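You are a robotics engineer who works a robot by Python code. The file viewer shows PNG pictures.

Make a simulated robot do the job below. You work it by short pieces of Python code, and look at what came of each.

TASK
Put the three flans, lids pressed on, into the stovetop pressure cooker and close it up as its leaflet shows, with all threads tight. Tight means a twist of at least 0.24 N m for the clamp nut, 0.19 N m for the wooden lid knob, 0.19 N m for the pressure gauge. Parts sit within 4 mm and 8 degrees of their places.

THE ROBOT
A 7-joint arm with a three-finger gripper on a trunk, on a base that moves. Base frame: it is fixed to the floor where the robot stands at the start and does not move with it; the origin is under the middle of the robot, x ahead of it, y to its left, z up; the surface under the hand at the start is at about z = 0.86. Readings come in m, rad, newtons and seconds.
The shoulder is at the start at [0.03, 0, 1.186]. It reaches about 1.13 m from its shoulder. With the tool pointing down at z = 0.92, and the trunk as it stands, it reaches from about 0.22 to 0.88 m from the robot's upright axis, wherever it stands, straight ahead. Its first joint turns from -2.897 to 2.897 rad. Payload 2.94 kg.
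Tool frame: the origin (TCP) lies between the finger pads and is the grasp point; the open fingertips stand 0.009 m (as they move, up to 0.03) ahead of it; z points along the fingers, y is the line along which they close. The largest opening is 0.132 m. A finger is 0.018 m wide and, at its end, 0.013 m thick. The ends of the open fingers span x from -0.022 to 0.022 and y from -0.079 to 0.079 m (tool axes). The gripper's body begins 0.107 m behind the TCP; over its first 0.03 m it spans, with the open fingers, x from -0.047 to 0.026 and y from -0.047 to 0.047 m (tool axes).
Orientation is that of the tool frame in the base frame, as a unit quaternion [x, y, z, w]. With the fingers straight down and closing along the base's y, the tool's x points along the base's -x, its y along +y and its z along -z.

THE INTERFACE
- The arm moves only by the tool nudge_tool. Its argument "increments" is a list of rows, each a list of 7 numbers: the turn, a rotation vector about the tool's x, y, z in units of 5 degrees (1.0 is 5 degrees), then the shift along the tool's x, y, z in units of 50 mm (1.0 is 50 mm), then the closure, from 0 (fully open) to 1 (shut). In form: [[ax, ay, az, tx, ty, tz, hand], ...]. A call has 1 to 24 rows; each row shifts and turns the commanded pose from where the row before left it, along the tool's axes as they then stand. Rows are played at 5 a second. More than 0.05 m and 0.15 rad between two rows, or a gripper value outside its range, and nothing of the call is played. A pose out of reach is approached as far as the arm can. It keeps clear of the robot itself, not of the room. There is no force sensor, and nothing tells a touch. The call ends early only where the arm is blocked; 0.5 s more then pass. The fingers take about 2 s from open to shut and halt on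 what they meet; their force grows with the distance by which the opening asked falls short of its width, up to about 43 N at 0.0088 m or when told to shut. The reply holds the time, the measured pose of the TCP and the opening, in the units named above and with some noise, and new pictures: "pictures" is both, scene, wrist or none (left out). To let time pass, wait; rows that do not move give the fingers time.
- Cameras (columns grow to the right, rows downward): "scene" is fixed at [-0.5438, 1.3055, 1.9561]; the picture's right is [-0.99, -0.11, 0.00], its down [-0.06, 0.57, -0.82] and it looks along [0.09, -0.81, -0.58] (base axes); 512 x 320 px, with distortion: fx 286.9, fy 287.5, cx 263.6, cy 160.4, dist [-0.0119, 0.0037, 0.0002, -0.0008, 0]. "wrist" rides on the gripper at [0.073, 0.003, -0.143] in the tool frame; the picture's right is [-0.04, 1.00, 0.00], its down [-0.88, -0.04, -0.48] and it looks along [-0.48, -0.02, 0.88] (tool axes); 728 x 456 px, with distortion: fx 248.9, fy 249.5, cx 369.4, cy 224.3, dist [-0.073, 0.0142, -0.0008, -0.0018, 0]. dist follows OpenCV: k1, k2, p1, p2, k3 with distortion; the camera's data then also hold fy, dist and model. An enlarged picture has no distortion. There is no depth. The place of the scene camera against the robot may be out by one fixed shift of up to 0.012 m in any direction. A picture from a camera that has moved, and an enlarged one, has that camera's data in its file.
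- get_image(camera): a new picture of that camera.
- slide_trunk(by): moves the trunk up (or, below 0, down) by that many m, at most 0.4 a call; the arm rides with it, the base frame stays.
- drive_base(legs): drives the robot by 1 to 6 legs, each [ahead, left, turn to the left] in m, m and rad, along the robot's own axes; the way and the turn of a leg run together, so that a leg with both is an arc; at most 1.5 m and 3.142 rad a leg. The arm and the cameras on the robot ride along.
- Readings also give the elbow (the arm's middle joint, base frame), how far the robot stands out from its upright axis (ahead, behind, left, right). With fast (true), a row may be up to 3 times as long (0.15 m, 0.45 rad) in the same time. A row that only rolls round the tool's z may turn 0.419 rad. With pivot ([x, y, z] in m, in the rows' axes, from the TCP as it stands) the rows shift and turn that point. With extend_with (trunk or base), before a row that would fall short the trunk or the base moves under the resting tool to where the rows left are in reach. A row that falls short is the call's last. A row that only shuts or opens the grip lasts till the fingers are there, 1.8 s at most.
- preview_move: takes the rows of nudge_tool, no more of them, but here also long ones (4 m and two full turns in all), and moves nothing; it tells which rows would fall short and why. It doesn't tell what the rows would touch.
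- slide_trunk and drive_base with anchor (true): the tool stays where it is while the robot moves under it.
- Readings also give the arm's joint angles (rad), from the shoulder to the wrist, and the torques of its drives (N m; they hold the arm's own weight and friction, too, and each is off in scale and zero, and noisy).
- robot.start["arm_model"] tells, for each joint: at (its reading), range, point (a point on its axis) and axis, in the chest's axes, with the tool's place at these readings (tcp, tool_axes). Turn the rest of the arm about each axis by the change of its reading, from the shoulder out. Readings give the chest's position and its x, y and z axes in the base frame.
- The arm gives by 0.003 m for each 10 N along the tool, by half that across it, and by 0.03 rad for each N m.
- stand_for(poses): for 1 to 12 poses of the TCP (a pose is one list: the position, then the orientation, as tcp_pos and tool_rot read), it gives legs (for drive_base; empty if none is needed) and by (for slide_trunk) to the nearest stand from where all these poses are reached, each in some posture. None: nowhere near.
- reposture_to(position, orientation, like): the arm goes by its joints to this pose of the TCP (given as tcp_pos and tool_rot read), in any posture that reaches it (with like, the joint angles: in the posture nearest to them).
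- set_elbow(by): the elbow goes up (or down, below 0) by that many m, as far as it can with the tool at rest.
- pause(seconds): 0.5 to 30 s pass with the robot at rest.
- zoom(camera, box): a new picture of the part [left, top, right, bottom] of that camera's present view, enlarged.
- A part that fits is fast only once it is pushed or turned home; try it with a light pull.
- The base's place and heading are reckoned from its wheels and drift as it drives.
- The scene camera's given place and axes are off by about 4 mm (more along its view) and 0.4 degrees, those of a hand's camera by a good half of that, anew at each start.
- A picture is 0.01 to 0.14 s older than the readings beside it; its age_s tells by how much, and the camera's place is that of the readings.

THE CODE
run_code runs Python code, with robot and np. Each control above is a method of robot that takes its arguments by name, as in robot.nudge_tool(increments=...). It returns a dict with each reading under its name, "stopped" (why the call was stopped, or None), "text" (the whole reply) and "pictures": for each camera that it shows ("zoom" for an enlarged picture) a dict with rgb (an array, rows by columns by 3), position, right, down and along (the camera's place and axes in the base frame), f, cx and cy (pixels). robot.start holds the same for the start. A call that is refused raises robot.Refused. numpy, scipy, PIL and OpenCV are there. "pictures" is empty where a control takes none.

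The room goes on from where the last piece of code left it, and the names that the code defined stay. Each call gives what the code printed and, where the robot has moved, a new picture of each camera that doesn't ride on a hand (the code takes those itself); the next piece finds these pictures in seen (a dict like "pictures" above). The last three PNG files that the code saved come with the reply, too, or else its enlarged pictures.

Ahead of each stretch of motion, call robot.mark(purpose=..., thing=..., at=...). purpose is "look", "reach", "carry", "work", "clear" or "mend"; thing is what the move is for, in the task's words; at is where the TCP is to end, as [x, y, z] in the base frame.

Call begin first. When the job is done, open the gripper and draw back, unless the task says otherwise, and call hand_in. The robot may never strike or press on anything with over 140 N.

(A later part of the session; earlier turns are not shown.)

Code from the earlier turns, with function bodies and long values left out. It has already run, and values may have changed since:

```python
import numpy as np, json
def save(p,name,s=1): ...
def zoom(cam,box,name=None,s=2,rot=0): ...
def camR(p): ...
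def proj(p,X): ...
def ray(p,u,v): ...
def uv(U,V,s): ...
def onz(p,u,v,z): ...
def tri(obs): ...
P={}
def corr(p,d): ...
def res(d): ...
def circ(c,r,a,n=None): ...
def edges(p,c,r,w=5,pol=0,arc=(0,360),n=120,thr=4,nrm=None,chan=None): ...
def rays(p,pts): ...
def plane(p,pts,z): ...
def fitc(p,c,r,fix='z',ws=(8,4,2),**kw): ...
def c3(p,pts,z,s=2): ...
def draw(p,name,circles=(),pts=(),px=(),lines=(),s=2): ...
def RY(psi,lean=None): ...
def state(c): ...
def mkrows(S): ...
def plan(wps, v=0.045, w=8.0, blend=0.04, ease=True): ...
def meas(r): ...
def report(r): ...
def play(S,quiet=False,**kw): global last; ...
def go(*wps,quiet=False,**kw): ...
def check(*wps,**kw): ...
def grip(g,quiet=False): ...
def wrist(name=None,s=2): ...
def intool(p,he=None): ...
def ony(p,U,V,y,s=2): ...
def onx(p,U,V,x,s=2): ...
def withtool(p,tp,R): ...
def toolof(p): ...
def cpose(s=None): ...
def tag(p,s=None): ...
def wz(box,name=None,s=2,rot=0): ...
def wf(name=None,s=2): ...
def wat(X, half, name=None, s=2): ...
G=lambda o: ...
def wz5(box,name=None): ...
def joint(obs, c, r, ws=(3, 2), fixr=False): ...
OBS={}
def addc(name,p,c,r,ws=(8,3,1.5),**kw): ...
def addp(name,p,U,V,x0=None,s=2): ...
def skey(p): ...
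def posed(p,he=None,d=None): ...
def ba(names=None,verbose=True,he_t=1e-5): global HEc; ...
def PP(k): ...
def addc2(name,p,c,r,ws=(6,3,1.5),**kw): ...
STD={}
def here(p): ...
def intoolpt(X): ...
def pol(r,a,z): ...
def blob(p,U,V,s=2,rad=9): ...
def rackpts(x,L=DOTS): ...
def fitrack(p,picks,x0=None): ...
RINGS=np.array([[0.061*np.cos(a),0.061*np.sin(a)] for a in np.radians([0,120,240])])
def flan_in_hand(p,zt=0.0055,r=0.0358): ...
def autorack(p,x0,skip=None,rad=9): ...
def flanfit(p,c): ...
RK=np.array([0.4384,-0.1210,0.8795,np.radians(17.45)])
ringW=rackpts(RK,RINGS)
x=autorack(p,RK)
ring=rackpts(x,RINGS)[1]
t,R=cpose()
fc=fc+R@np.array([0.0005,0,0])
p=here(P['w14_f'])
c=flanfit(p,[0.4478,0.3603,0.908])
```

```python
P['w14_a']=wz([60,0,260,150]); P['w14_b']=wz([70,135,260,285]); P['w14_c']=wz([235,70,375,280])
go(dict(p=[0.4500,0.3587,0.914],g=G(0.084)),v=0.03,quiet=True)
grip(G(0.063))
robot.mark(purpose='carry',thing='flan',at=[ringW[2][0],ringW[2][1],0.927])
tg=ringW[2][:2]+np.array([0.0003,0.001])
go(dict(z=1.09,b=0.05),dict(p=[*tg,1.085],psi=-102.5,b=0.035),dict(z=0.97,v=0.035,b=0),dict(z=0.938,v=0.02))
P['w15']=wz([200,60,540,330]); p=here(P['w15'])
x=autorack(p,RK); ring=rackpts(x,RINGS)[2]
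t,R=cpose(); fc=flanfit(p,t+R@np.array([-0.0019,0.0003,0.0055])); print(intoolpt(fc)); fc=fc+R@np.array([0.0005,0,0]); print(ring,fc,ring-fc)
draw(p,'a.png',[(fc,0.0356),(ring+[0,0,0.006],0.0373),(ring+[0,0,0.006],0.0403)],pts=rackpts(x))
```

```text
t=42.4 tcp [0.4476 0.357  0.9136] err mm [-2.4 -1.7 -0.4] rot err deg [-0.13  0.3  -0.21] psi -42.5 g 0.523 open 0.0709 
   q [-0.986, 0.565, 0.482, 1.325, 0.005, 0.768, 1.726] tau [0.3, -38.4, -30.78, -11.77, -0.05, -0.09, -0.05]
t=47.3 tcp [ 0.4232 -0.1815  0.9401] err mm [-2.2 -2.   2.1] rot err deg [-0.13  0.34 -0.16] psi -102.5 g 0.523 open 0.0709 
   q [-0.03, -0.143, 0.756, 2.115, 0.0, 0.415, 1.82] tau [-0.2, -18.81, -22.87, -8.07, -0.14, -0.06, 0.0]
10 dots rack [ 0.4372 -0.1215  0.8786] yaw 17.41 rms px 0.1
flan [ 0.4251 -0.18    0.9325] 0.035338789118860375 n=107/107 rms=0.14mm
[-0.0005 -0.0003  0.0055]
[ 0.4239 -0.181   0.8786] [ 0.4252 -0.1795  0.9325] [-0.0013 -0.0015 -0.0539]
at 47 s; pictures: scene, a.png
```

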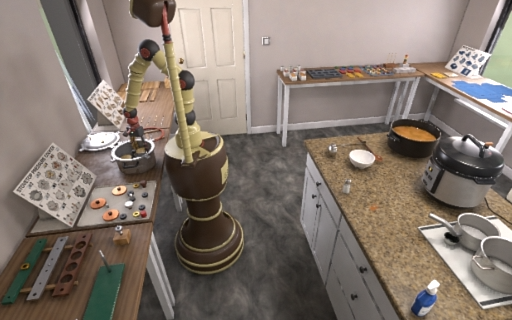

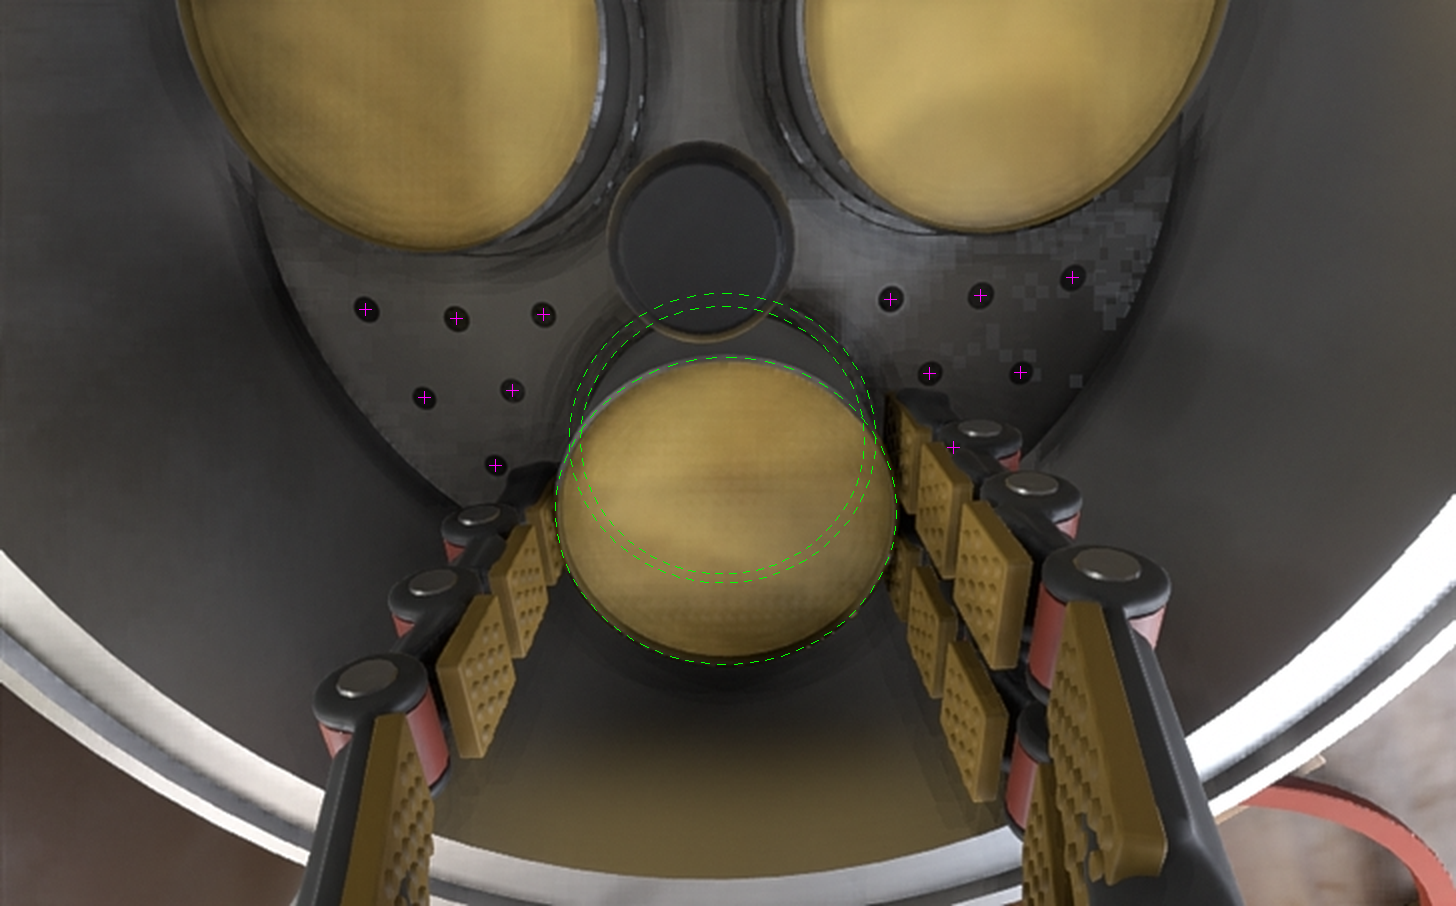

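```python
go(dict(dp=[-0.001,-0.0017,0],z=0.9345,b=0),dict(z=0.9255),v=0.007)
P['w16']=wz([200,60,540,330]); p=here(P['w16'])
x=autorack(p,RK); ring=rackpts(x,RINGS)[2]
t,R=cpose(); fc=flanfit(p,t+R@np.array([-0.0019,0.0003,0.0055])); print(intoolpt(fc)); fc=fc+R@np.array([0.0008,0,0]); print(ring,fc,ring-fc)
draw(p,'a.png',[(fc,0.0356),(ring+[0,0,0.006],0.0403)],pts=rackpts(x))
```

```text
t=48.0 tcp [ 0.4234 -0.1841  0.9274] err mm [-1.  -2.9  1.9] rot err deg [-0.13  0.34 -0.16] psi -102.5 g 0.523 open 0.0709 
   q [-0.024, -0.122, 0.773, 2.107, 0.0, 0.387, 1.813] tau [1.02, -18.23, -20.86, -7.01, -0.19, -0.19, -0.05]
10 dots rack [ 0.4369 -0.1214  0.8775] yaw 17.35 rms px 0.14
flan [ 0.4241 -0.1818  0.92  ] 0.03531637438754652 n=84/84 rms=0.16mm
[-0.0006 -0.0002  0.0055]
[ 0.4235 -0.1809  0.8775] [ 0.4242 -0.181   0.92  ] [-0.0007  0.0001 -0.0425]
at 48 s; pictures: scene, a.png
```

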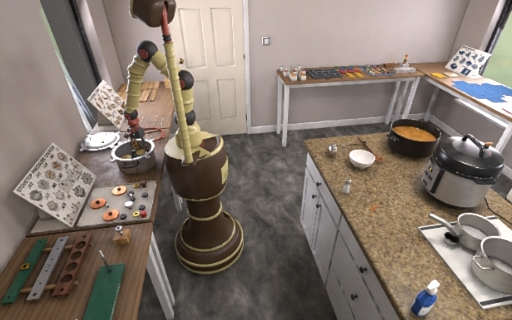

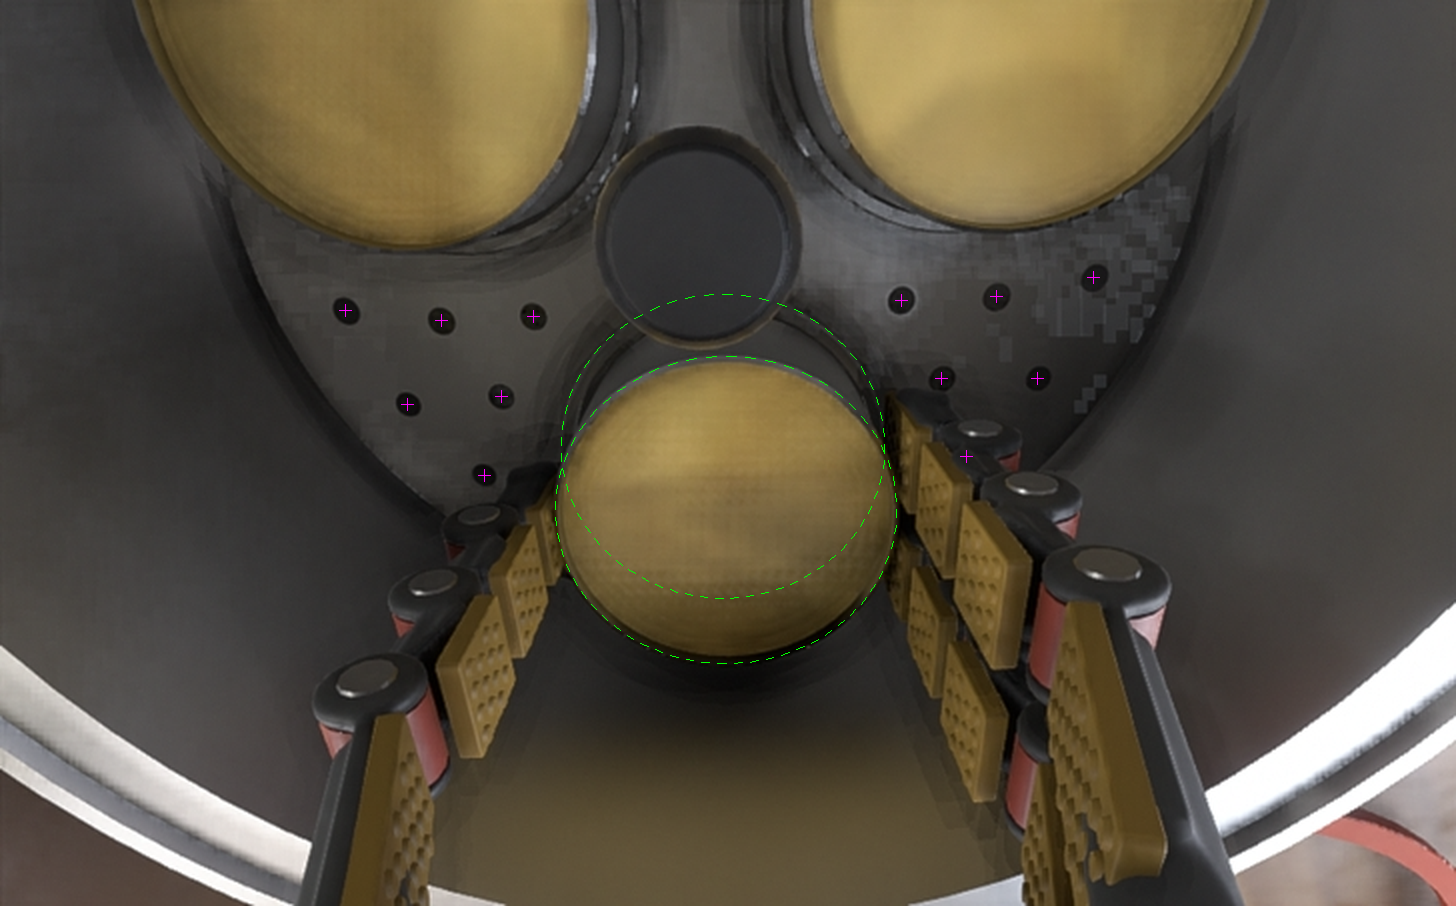

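```python
for k,n in (('w11_a','a.png'),('w11_b','b.png'),('w14_c','c.png')): save(P[k],n,2)
```

```text
at 48 s; pictures: a.png, b.png, c.png
```

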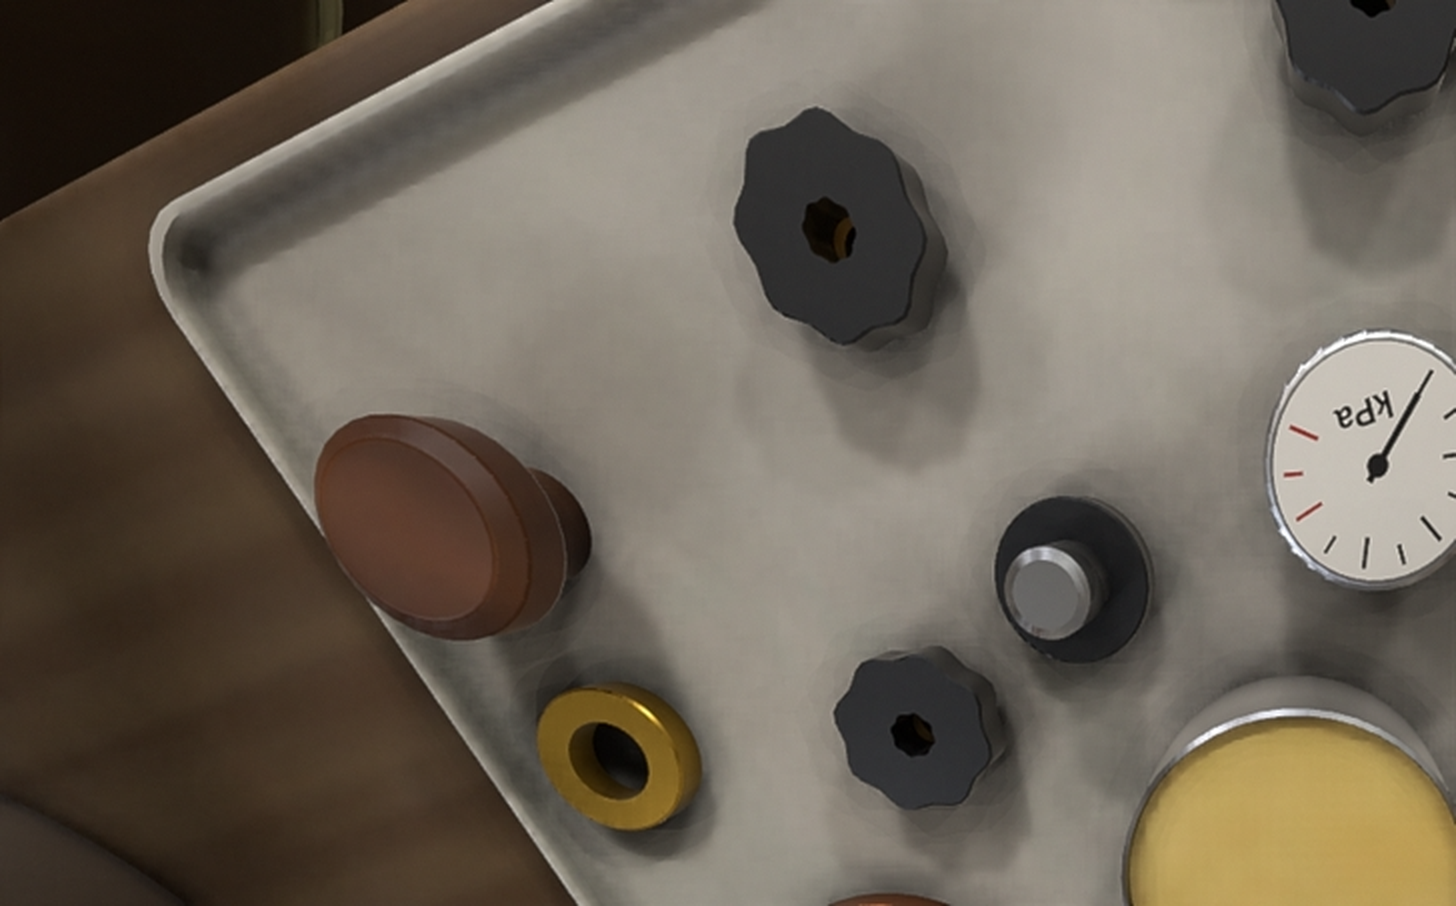

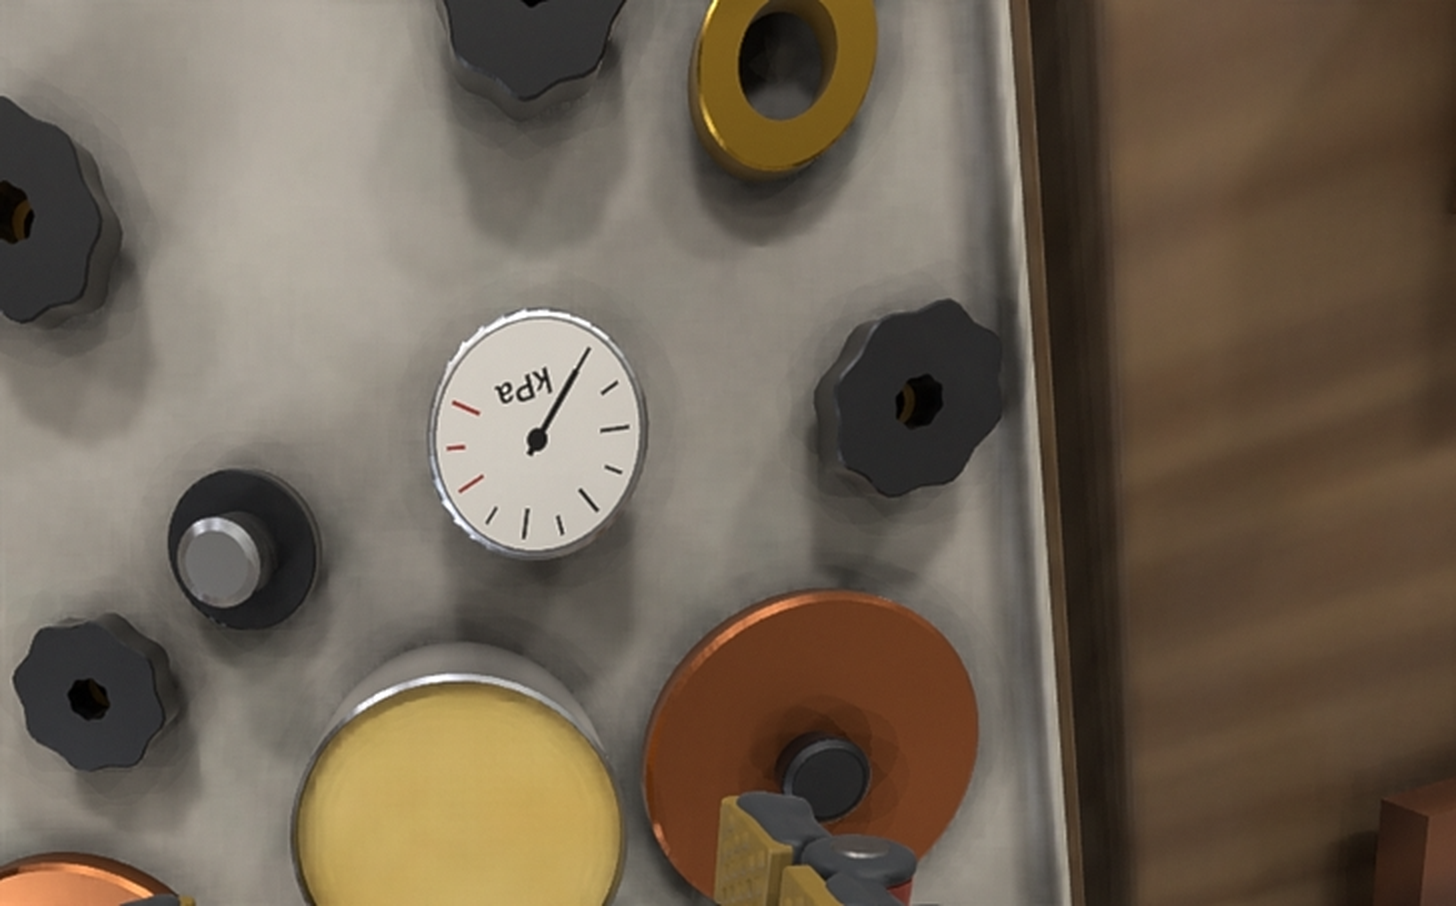

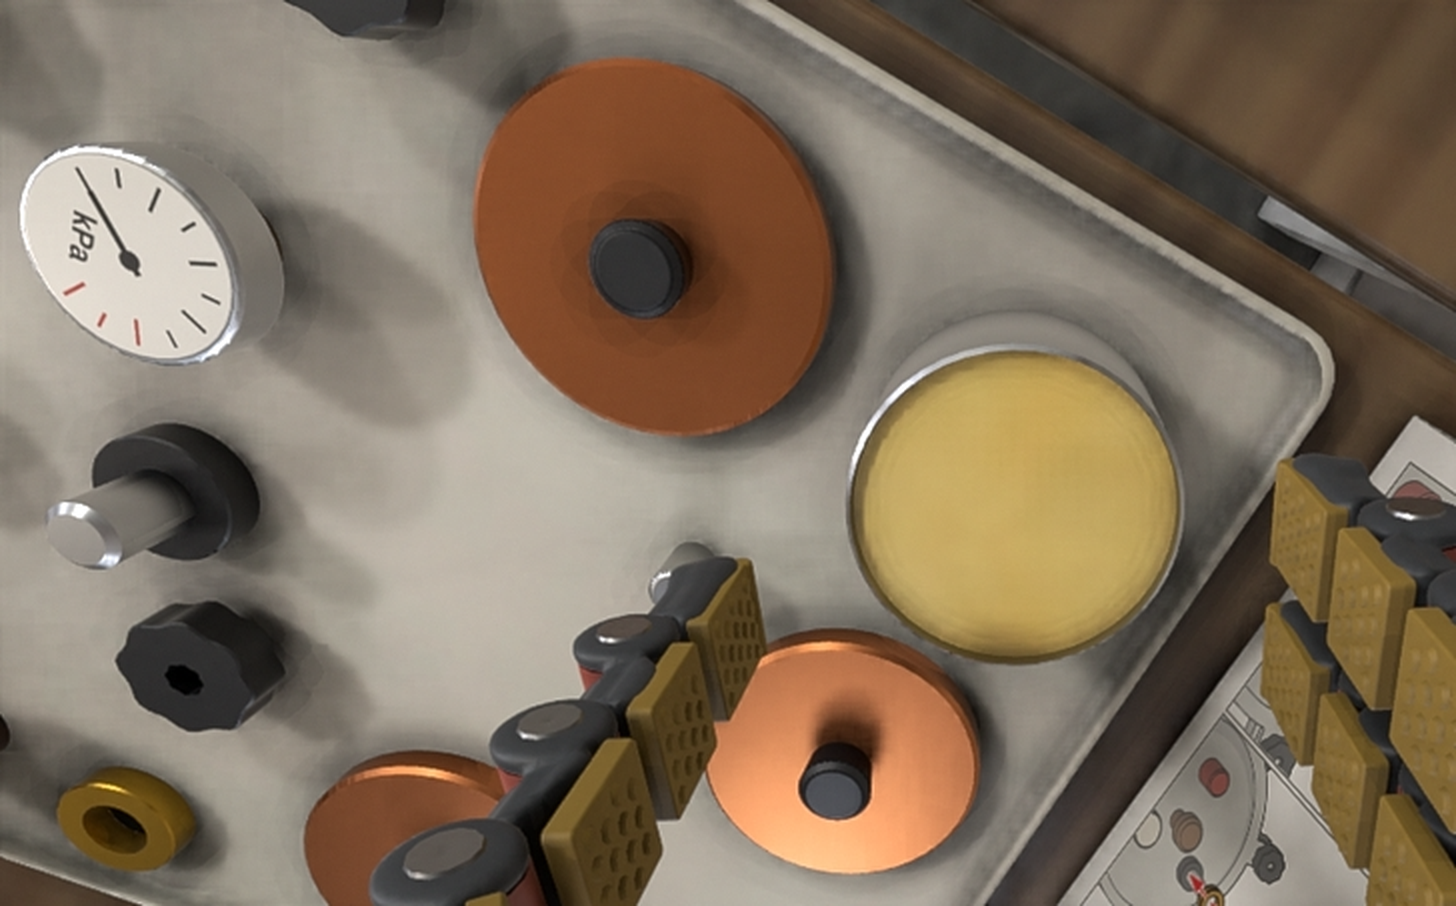

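```python
for k,n in (('w14_a','a.png'),('w14_b','b.png')): save(P[k],n,2)
P['s_tray2']=zoom('scene',[80,180,155,227],'c.png',3)
```

```text
at 48 s; pictures: a.png, b.png, c.png
```

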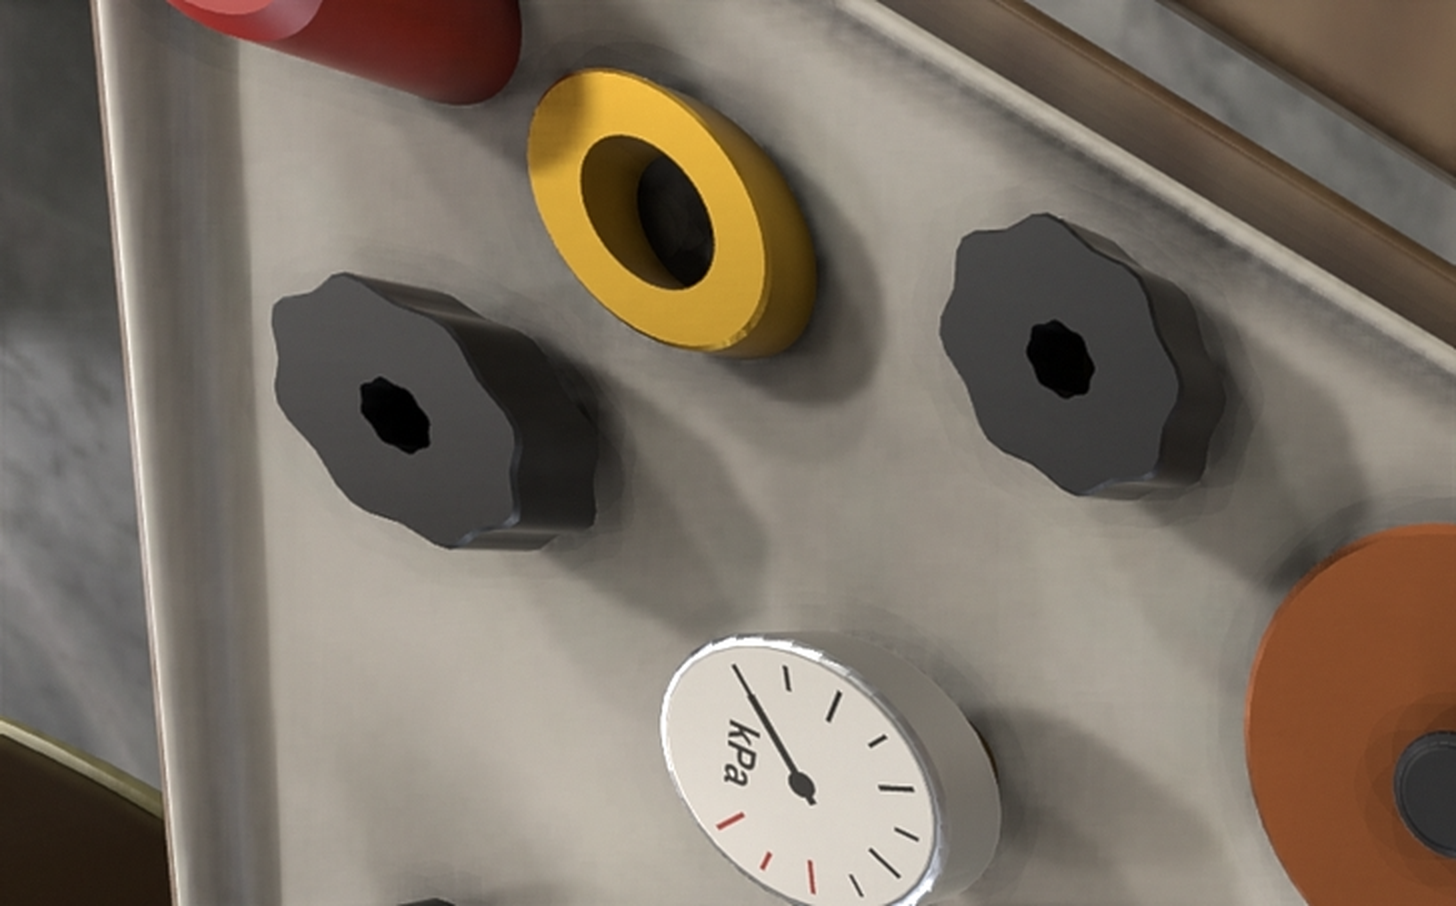

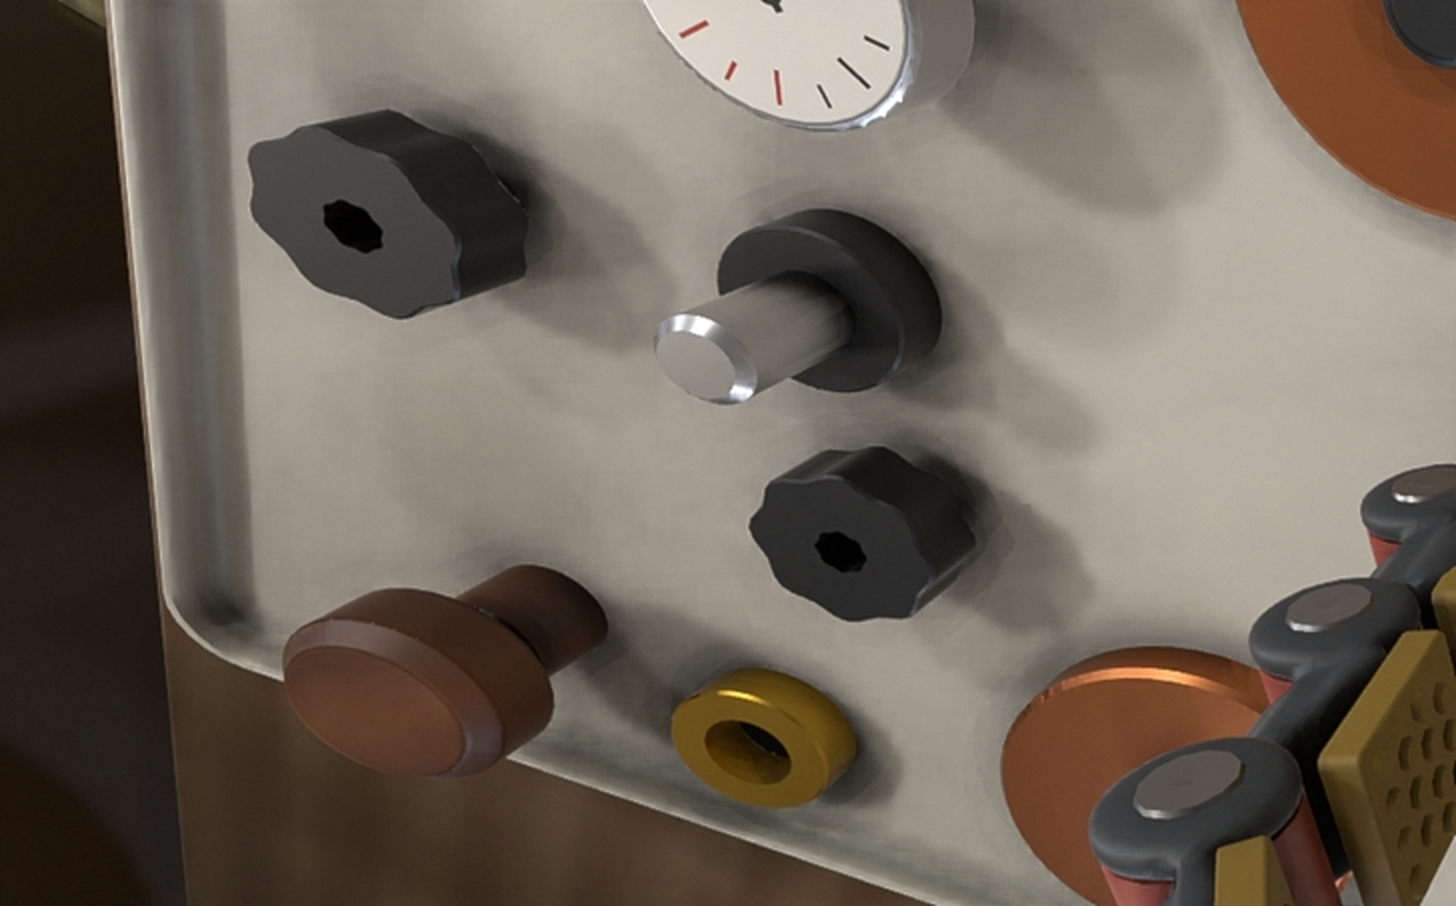

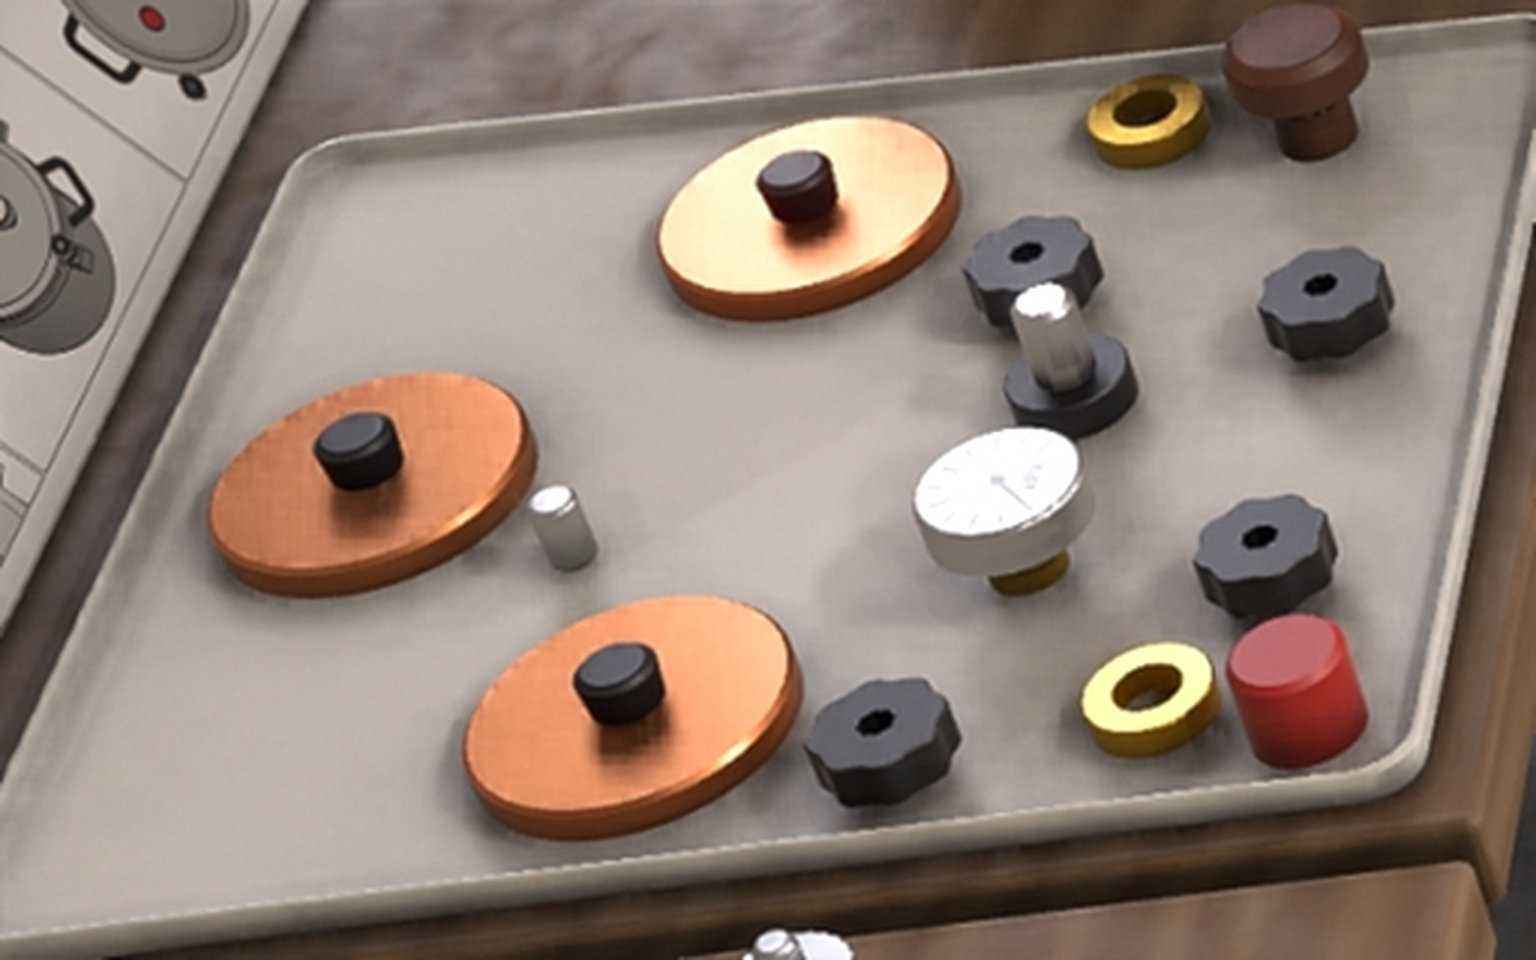

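```python
for k,n,U,V in [('w11_a','n2',829,230),('w11_a','n1',912,734),('w11_a','wood',405,525),('w11_a','r1',608,760),('w11_a','reg',1046,592),('w11_a','gauge',1378,465),
 ('w11_b','gauge',537,439),('w11_b','n4',919,401),('w11_b','r2',788,58),('w11_b','l3',828,779),('w11_f','pin',962,769),
 ('w14_c','l3',634,269),('w14_c','l2',835,793),('w14_c','gauge',129,261),('w14_c','reg',79,539),('w14_c','n1',183,680),('w14_c','r1',114,828),
 ('w14_a','n3',395,415),('w14_a','n4',1061,359),('w14_a','r2',648,212),('w14_a','gauge',801,785),
 ('w14_b','n2',353,226),('w14_b','n1',841,551),('w14_b','reg',695,366),('w14_b','wood',375,711),('w14_b','r1',747,753),('w0_tray_t','n4',1094,42)]:
    addp(n,P[k],U,V)
def adddots(k):
    p=here(P[k]); x=autorack(p,RK); pr=proj(p,rackpts(x)); img=np.asarray(p['rgb']).astype(float).mean(2); H,Wd=img.shape; n=0
    for i,(u,v) in enumerate(pr):
        if not(15<u<Wd-15 and 15<v<H-15): continue
        a,b=blob(p,2*u+.5,2*v+.5)
        if np.hypot(a-u,b-v)<0.35:
            addp('pd%d'%i,P[k],2*a+.5,2*b+.5); OBS['pd%d'%i]['x0']=rackpts(RK)[i]; n+=1
for k in ('w5','w8','w9','w15'): adddots(k)
for n in [n for n in OBS if n.startswith('pd') and len({skey(p) for p,_ in OBS[n]['obs']})<2]: OBS.pop(n)
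addp('Atop',P['w12'],230,109); addp('Dtop',P['w8'],1323,851); addp('Ctop',P['w8'],184,884)
n3=OBS.pop('n3')
ba(he_t=0.002,verbose=False)
for k,v in STD.items(): print(np.round(k[:4],3),np.degrees(v[:3]).round(2),(v[3:]*1000).round(1))
for k in OBS:
    if not k.startswith(('dot','pd')): print(k,OBS[k]['x0'])
print('n3',onz(posed(n3['obs'][0][0]),*n3['obs'][0][1][0],OBS['n4']['x0'][2]))
OR=[0.6,-0.2,-0.4]
p=PP('w6_tray')
for z in (0.870,0.874,0.878):
    c,r=fitc(p,[*OBS['l1']['x0'][:2],z],0.0385,ws=(8,3,2),chan=OR,pol=-1,thr=2); print(c,r,fitc.info)
p=PP('w14_c')
for z in (0.870,0.874,0.878): print(c3(p,[(708,765),(760,850),(845,873),(940,850),(975,800)],z),c3(p,[(760,665),(830,648),(920,672),(970,750)],z),c3(p,[(770,643),(830,628),(920,655),(980,740)],z-0.008))
```

```text
12 dots rack [ 0.438  -0.1213  0.8792] yaw 17.21 rms px 0.13
11 dots rack [ 0.4392 -0.12    0.8803] yaw 17.47 rms px 0.07
11 dots rack [ 0.4383 -0.1215  0.8796] yaw 17.47 rms px 0.11
10 dots rack [ 0.4372 -0.1215  0.8786] yaw 17.41 rms px 0.1
cost 46.26334629865125 718 HE [-0.1013  0.0164  0.4995] [0.4161 0.149  0.    ]
[ 0.437 -0.122  1.135 -2.   ] [-0.13 -0.    0.15] [-0.3  0.1 -0.4]
[ 0.437 -0.122  0.979 -2.   ] [-0.14 -0.1   0.06] [0.  0.5 0.3]
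[0.467 0.177 1.19  0.   ] [ 0.05 -0.03  0.06] [0.8 3.  0.1]
[ 0.522 -0.017  1.191  0.   ] [ 0.08  0.05 -0.04] [ 1.3  0.8 -0.8]
[ 0.722 -0.095  0.973  0.   ] [-0.06 -0.04 -0.  ] [ 0.5 -0.7  0.7]
[ 0.722 -0.094  1.05   0.   ] [-0.   -0.03 -0.09] [ 0.5 -0.2 -0.1]
[ 0.496  0.178  0.975 17.   ] [ 0.08  0.05 -0.06] [-0.   0.4  0.3]
[0.364 0.253 0.975 0.   ] [-0.05  0.1   0.04] [-0.  -0.3  1.2]
[  0.393  -0.08    0.938 -42.5  ] [ 0.01 -0.01  0.01] [-0.6 -0.1  0.1]
[   0.425   -0.18     0.938 -102.5  ] [-0.   -0.03 -0.04] [ 0.5 -0.1  0.1]
[  0.448   0.36    0.975 -42.5  ] [ 0.08 -0.07 -0.14] [-0.8 -0.1 -0.4]
[ 0.495 -0.104  0.965 17.   ] [-0.04  0.02 -0.01] [-0.9 -1.1 -0.8]
[ 0.496 -0.102  0.936 17.   ] [ 0.02  0.   -0.01] [-0.1  0.4 -0.1]
rack0 [ 0.7221 -0.0955  0.8742  0.1067]
pout [ 0.437  -0.1214  0.9825  0.1267]
l1 [0.4142 0.1491 0.8867]
l2 [0.4748 0.2638 0.8872]
l3 [0.3592 0.3369 0.8885]
reg [0.3066 0.2091 0.9034]
n1 [0.334  0.1727 0.8855]
gauge [0.2886 0.2712 0.8984]
wood [0.2897 0.0941 0.9017]
r1 [0.3385 0.0991 0.8749]
pot_in [ 0.4368 -0.1214  0.9794  0.1106]
pin [0.4089 0.2811 0.888 ]
Btop [ 0.3692 -0.2459  1.0112]
Atop [ 0.3117 -0.054   1.0102]
Dtop [0.5038 0.0033 1.011 ]
Ctop [ 0.5615 -0.1887  1.011 ]
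leafc [0.6288 0.043  0.8742]
ear1 [ 0.6979 -0.2805  0.8825]
ear2 [ 0.7613 -0.4689  0.8829]
gstud [ 0.8133 -0.406   0.9035]
n2 [0.2479 0.1767 0.8857]
n4 [0.2856 0.3459 0.8864]
r2 [0.2311 0.3179 0.8767]
n3 [0.2202 0.2723 0.8864]
[0.4146 0.1493 0.87  ] 0.039350687827204585 n=120/120 rms=0.10mm
[0.4147 0.1495 0.874 ] 0.03871779881495768 n=120/120 rms=0.09mm
[0.4149 0.1496 0.878 ] 0.038084919304089214 n=120/120 rms=0.09mm
(array([0.4773, 0.2609, 0.87  ]), 0.038987538632349605) (array([0.4753, 0.2627, 0.87  ]), 0.036704401720562364) (array([0.4761, 0.2605, 0.862 ]), 0.0401265158533709)
(array([0.476 , 0.2633, 0.874 ]), 0.038358222284595074) (array([0.474 , 0.2652, 0.874 ]), 0.03611193856830326) (array([0.4749, 0.2629, 0.866 ]), 0.03949907051952129)
(array([0.4746, 0.2658, 0.878 ]), 0.03772890593684252) (array([0.4727, 0.2676, 0.878 ]), 0.035519475416044645) (array([0.4736, 0.2652, 0.87  ]), 0.03887162518568183)
at 48 s; pictures: none, as the robot has not moved
```

```python
robot.mark(purpose='clear',thing='flan',at=[0.424,-0.18,1.06])
grip(G(0.082),quiet=True)
go(dict(z=0.96,v=0.03,b=0),dict(z=1.05))
P['w17']=wz([225,0,520,265]); p=here(P['w17'])
x=autorack(p,RK); rg=rackpts(x,RINGS); FL=[]; cs=[]
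for i in range(3):
    c=flanfit(p,rg[i]+[0,0,0.042]); cs.append((c,0.036)); FL.append(c-rg[i]); print((c-rg[i])*1000)
draw(p,'a.png',cs,pts=rackpts(x))
```

```text
t=50.5 tcp [ 0.4233 -0.182   1.0502] err mm [-1.1 -0.8  0.2] rot err deg [-0.22  0.27 -0.16] psi -102.5 g 0.379 open 0.0815 
   q [-0.028, -0.298, 0.578, 2.154, -0.002, 0.709, 1.82] tau [0.26, -14.0, -20.78, -11.31, -0.07, -0.01, -0.11]
18 dots rack [ 0.4366 -0.1219  0.8786] yaw 17.21 rms px 0.09
flan [ 0.4948 -0.1043  0.9206] 0.035031435471746426 n=120/120 rms=0.10mm
[-0.0173 -0.4428 42.    ]
flan [ 0.3928 -0.0801  0.9206] 0.03487388846580944 n=120/120 rms=0.09mm
[ 0.9841  0.4369 42.    ]
flan [ 0.4237 -0.1816  0.9206] 0.0346470288939354 n=112/118 rms=0.14mm
[ 0.6517 -0.144  42.    ]
at 50 s; pictures: scene, a.png
```

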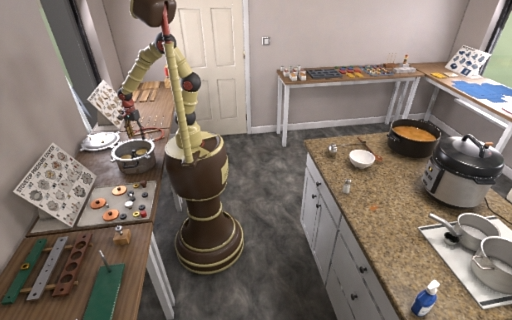

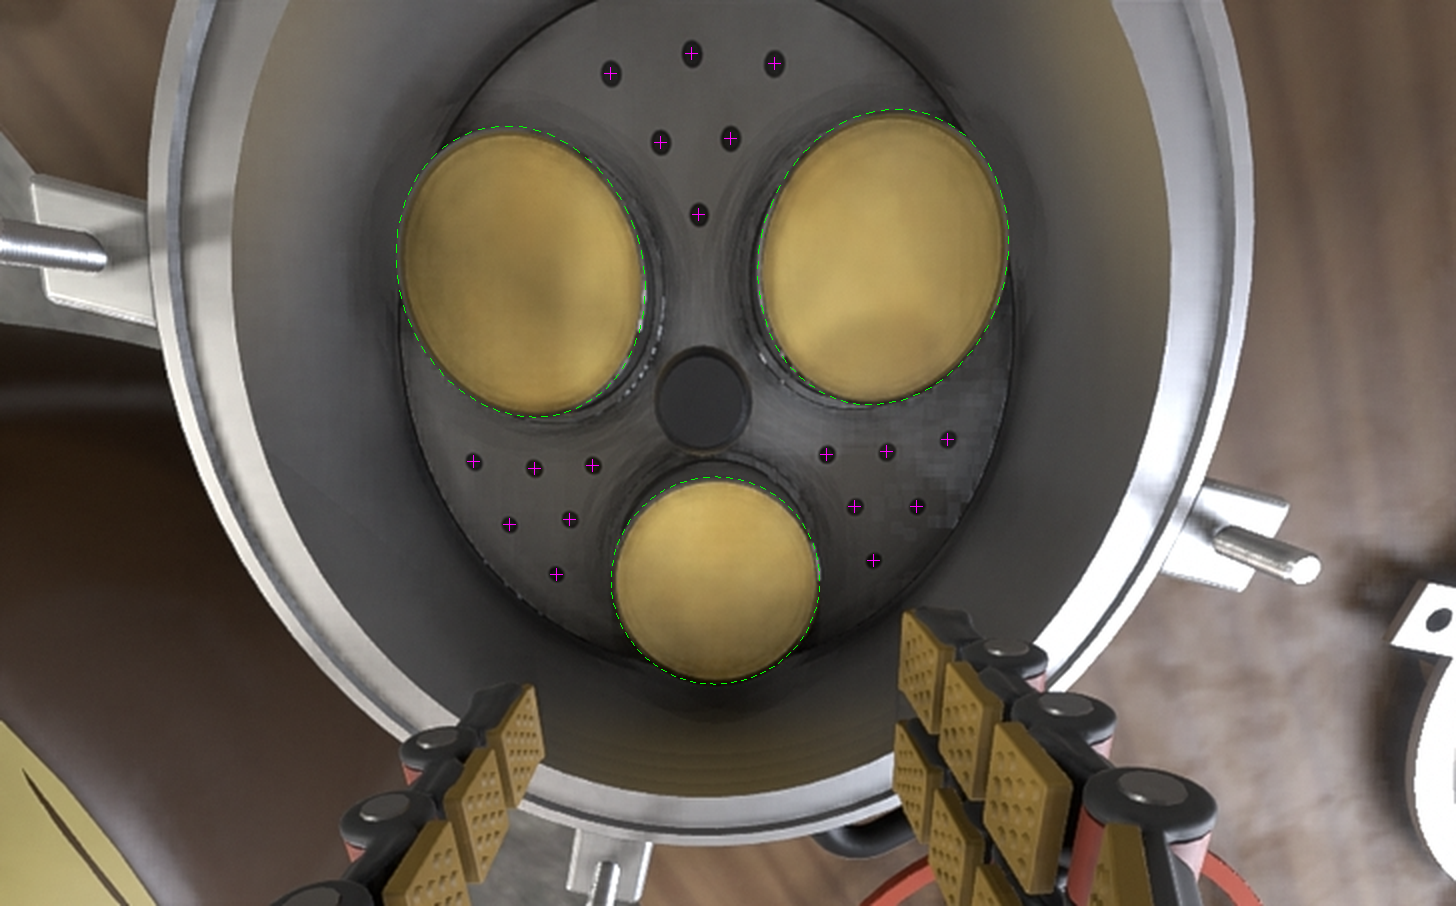

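```python
def lidfit(p,c,ws=(10,4,2),**kw):
    c1,r1=fitc(p,c,0.0387,ws=ws,chan=OR,pol=-1,thr=2,**kw); print('lid',c1,round(r1,4),fitc.info); return c1
robot.mark(purpose='reach',thing='flan lid',at=[0.4145,0.1493,0.903])
go(dict(p=[0.418,0.12,1.06],psi=-62,g=G(0.04),b=0.05),dict(p=[0.4145,0.1493,0.94],psi=-55))
P['w18']=wz([300,110,440,250]); p=here(P['w18'])
c=lidfit(p,[0.4145,0.1493,0.874]); draw(p,'a.png',[(c,0.0387),([c[0],c[1],0.887],0.0075),([c[0],c[1],0.875],0.009)])
```

```text
t=53.1 tcp [0.4131 0.1484 0.9402] err mm [-1.4 -0.9  0.2] rot err deg [-0.1   0.05 -0.18] psi -55.0 g 0.697 open 0.0408 
   q [-0.805, 0.126, 0.656, 1.808, -0.003, 0.55, 1.772] tau [0.65, -26.51, -25.1, -9.29, 0.01, -0.09, -0.09]
lid [0.4143 0.1487 0.874 ] 0.0388 n=86/86 rms=0.06mm
at 53 s; pictures: scene, a.png
```

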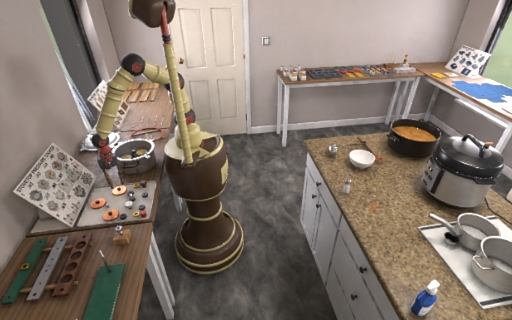

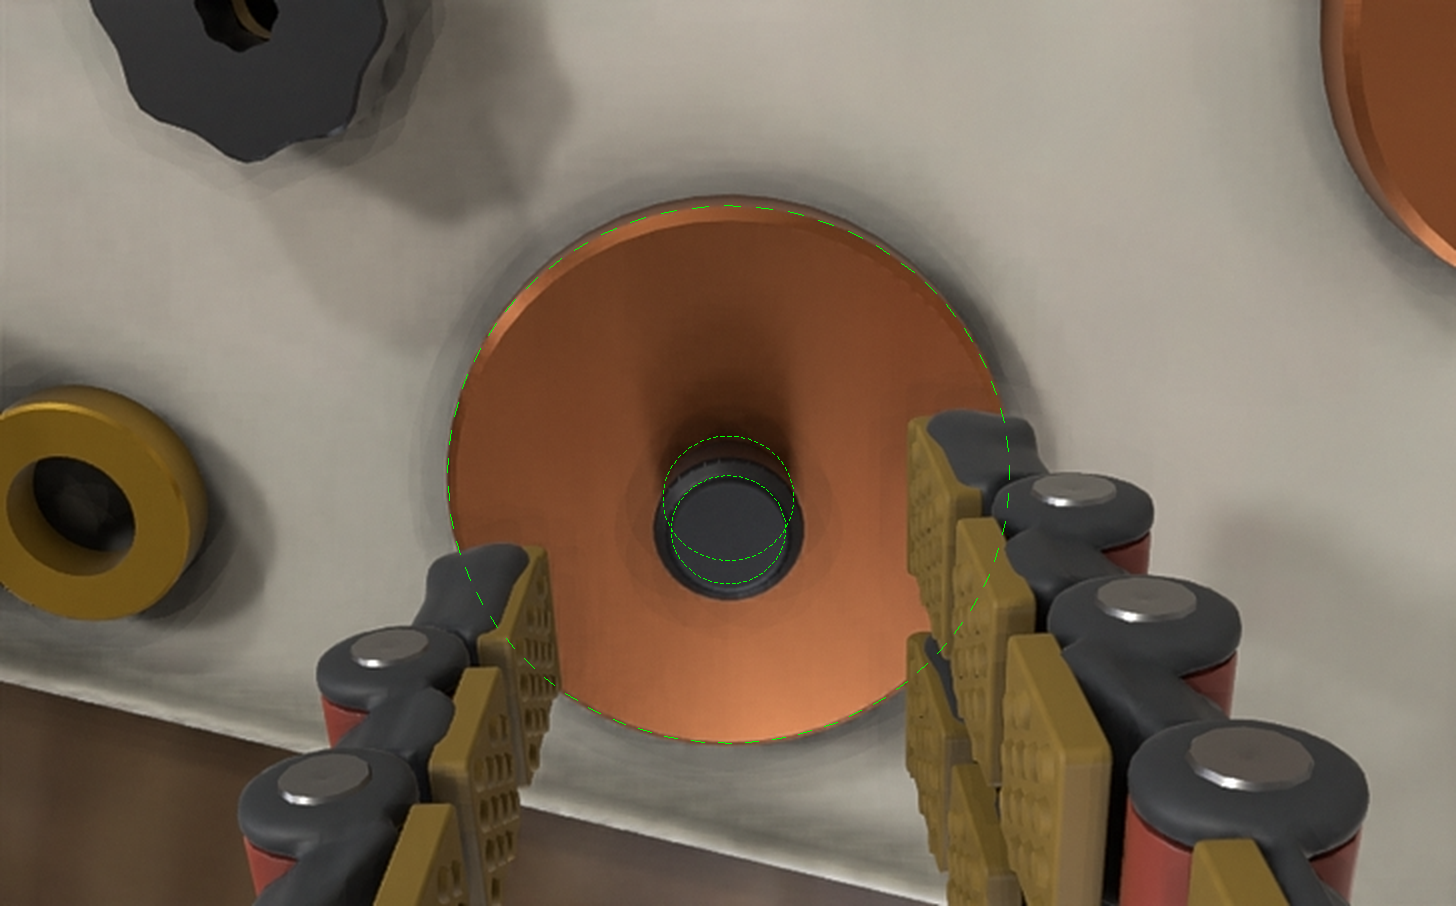

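```python
go(dict(p=[0.4144,0.1490,0.904],g=G(0.032)),v=0.02)
grip(G(0.008))
P['w19']=wz([300,110,440,250]); p=here(P['w19'])
c=lidfit(p,[0.4143,0.1487,0.874],ws=(5,3,1.5)); print(intoolpt(c)); draw(p,'a.png',[(c,0.0387),([c[0],c[1],0.888],0.0078)])
P['s19']=zoom('scene',[95,165,145,205],'b.png',3)
```

```text
t=54.0 tcp [0.4146 0.1464 0.9044] err mm [ 0.2 -2.6  0.4] rot err deg [-0.15  0.21 -0.03] psi -55.0 g 0.758 open 0.0319 
   q [-0.803, 0.18, 0.693, 1.787, -0.002, 0.482, 1.77] tau [0.58, -27.93, -25.4, -8.37, -0.1, -0.12, -0.07]
t=55.2 tcp [0.4127 0.1476 0.9052] err mm [-1.7 -1.4  1.2] rot err deg [-0.15  0.21 -0.03] psi -55.0 g 0.939 open 0.0187 
   q [-0.805, 0.182, 0.691, 1.785, -0.002, 0.485, 1.772] tau [0.33, -27.7, -25.79, -8.78, -0.02, -0.05, -0.12]
lid [0.4145 0.1491 0.874 ] 0.0388 n=80/80 rms=0.07mm
[0.0001 0.0002 0.03  ]
at 55 s; pictures: scene, a.png, b.png
```

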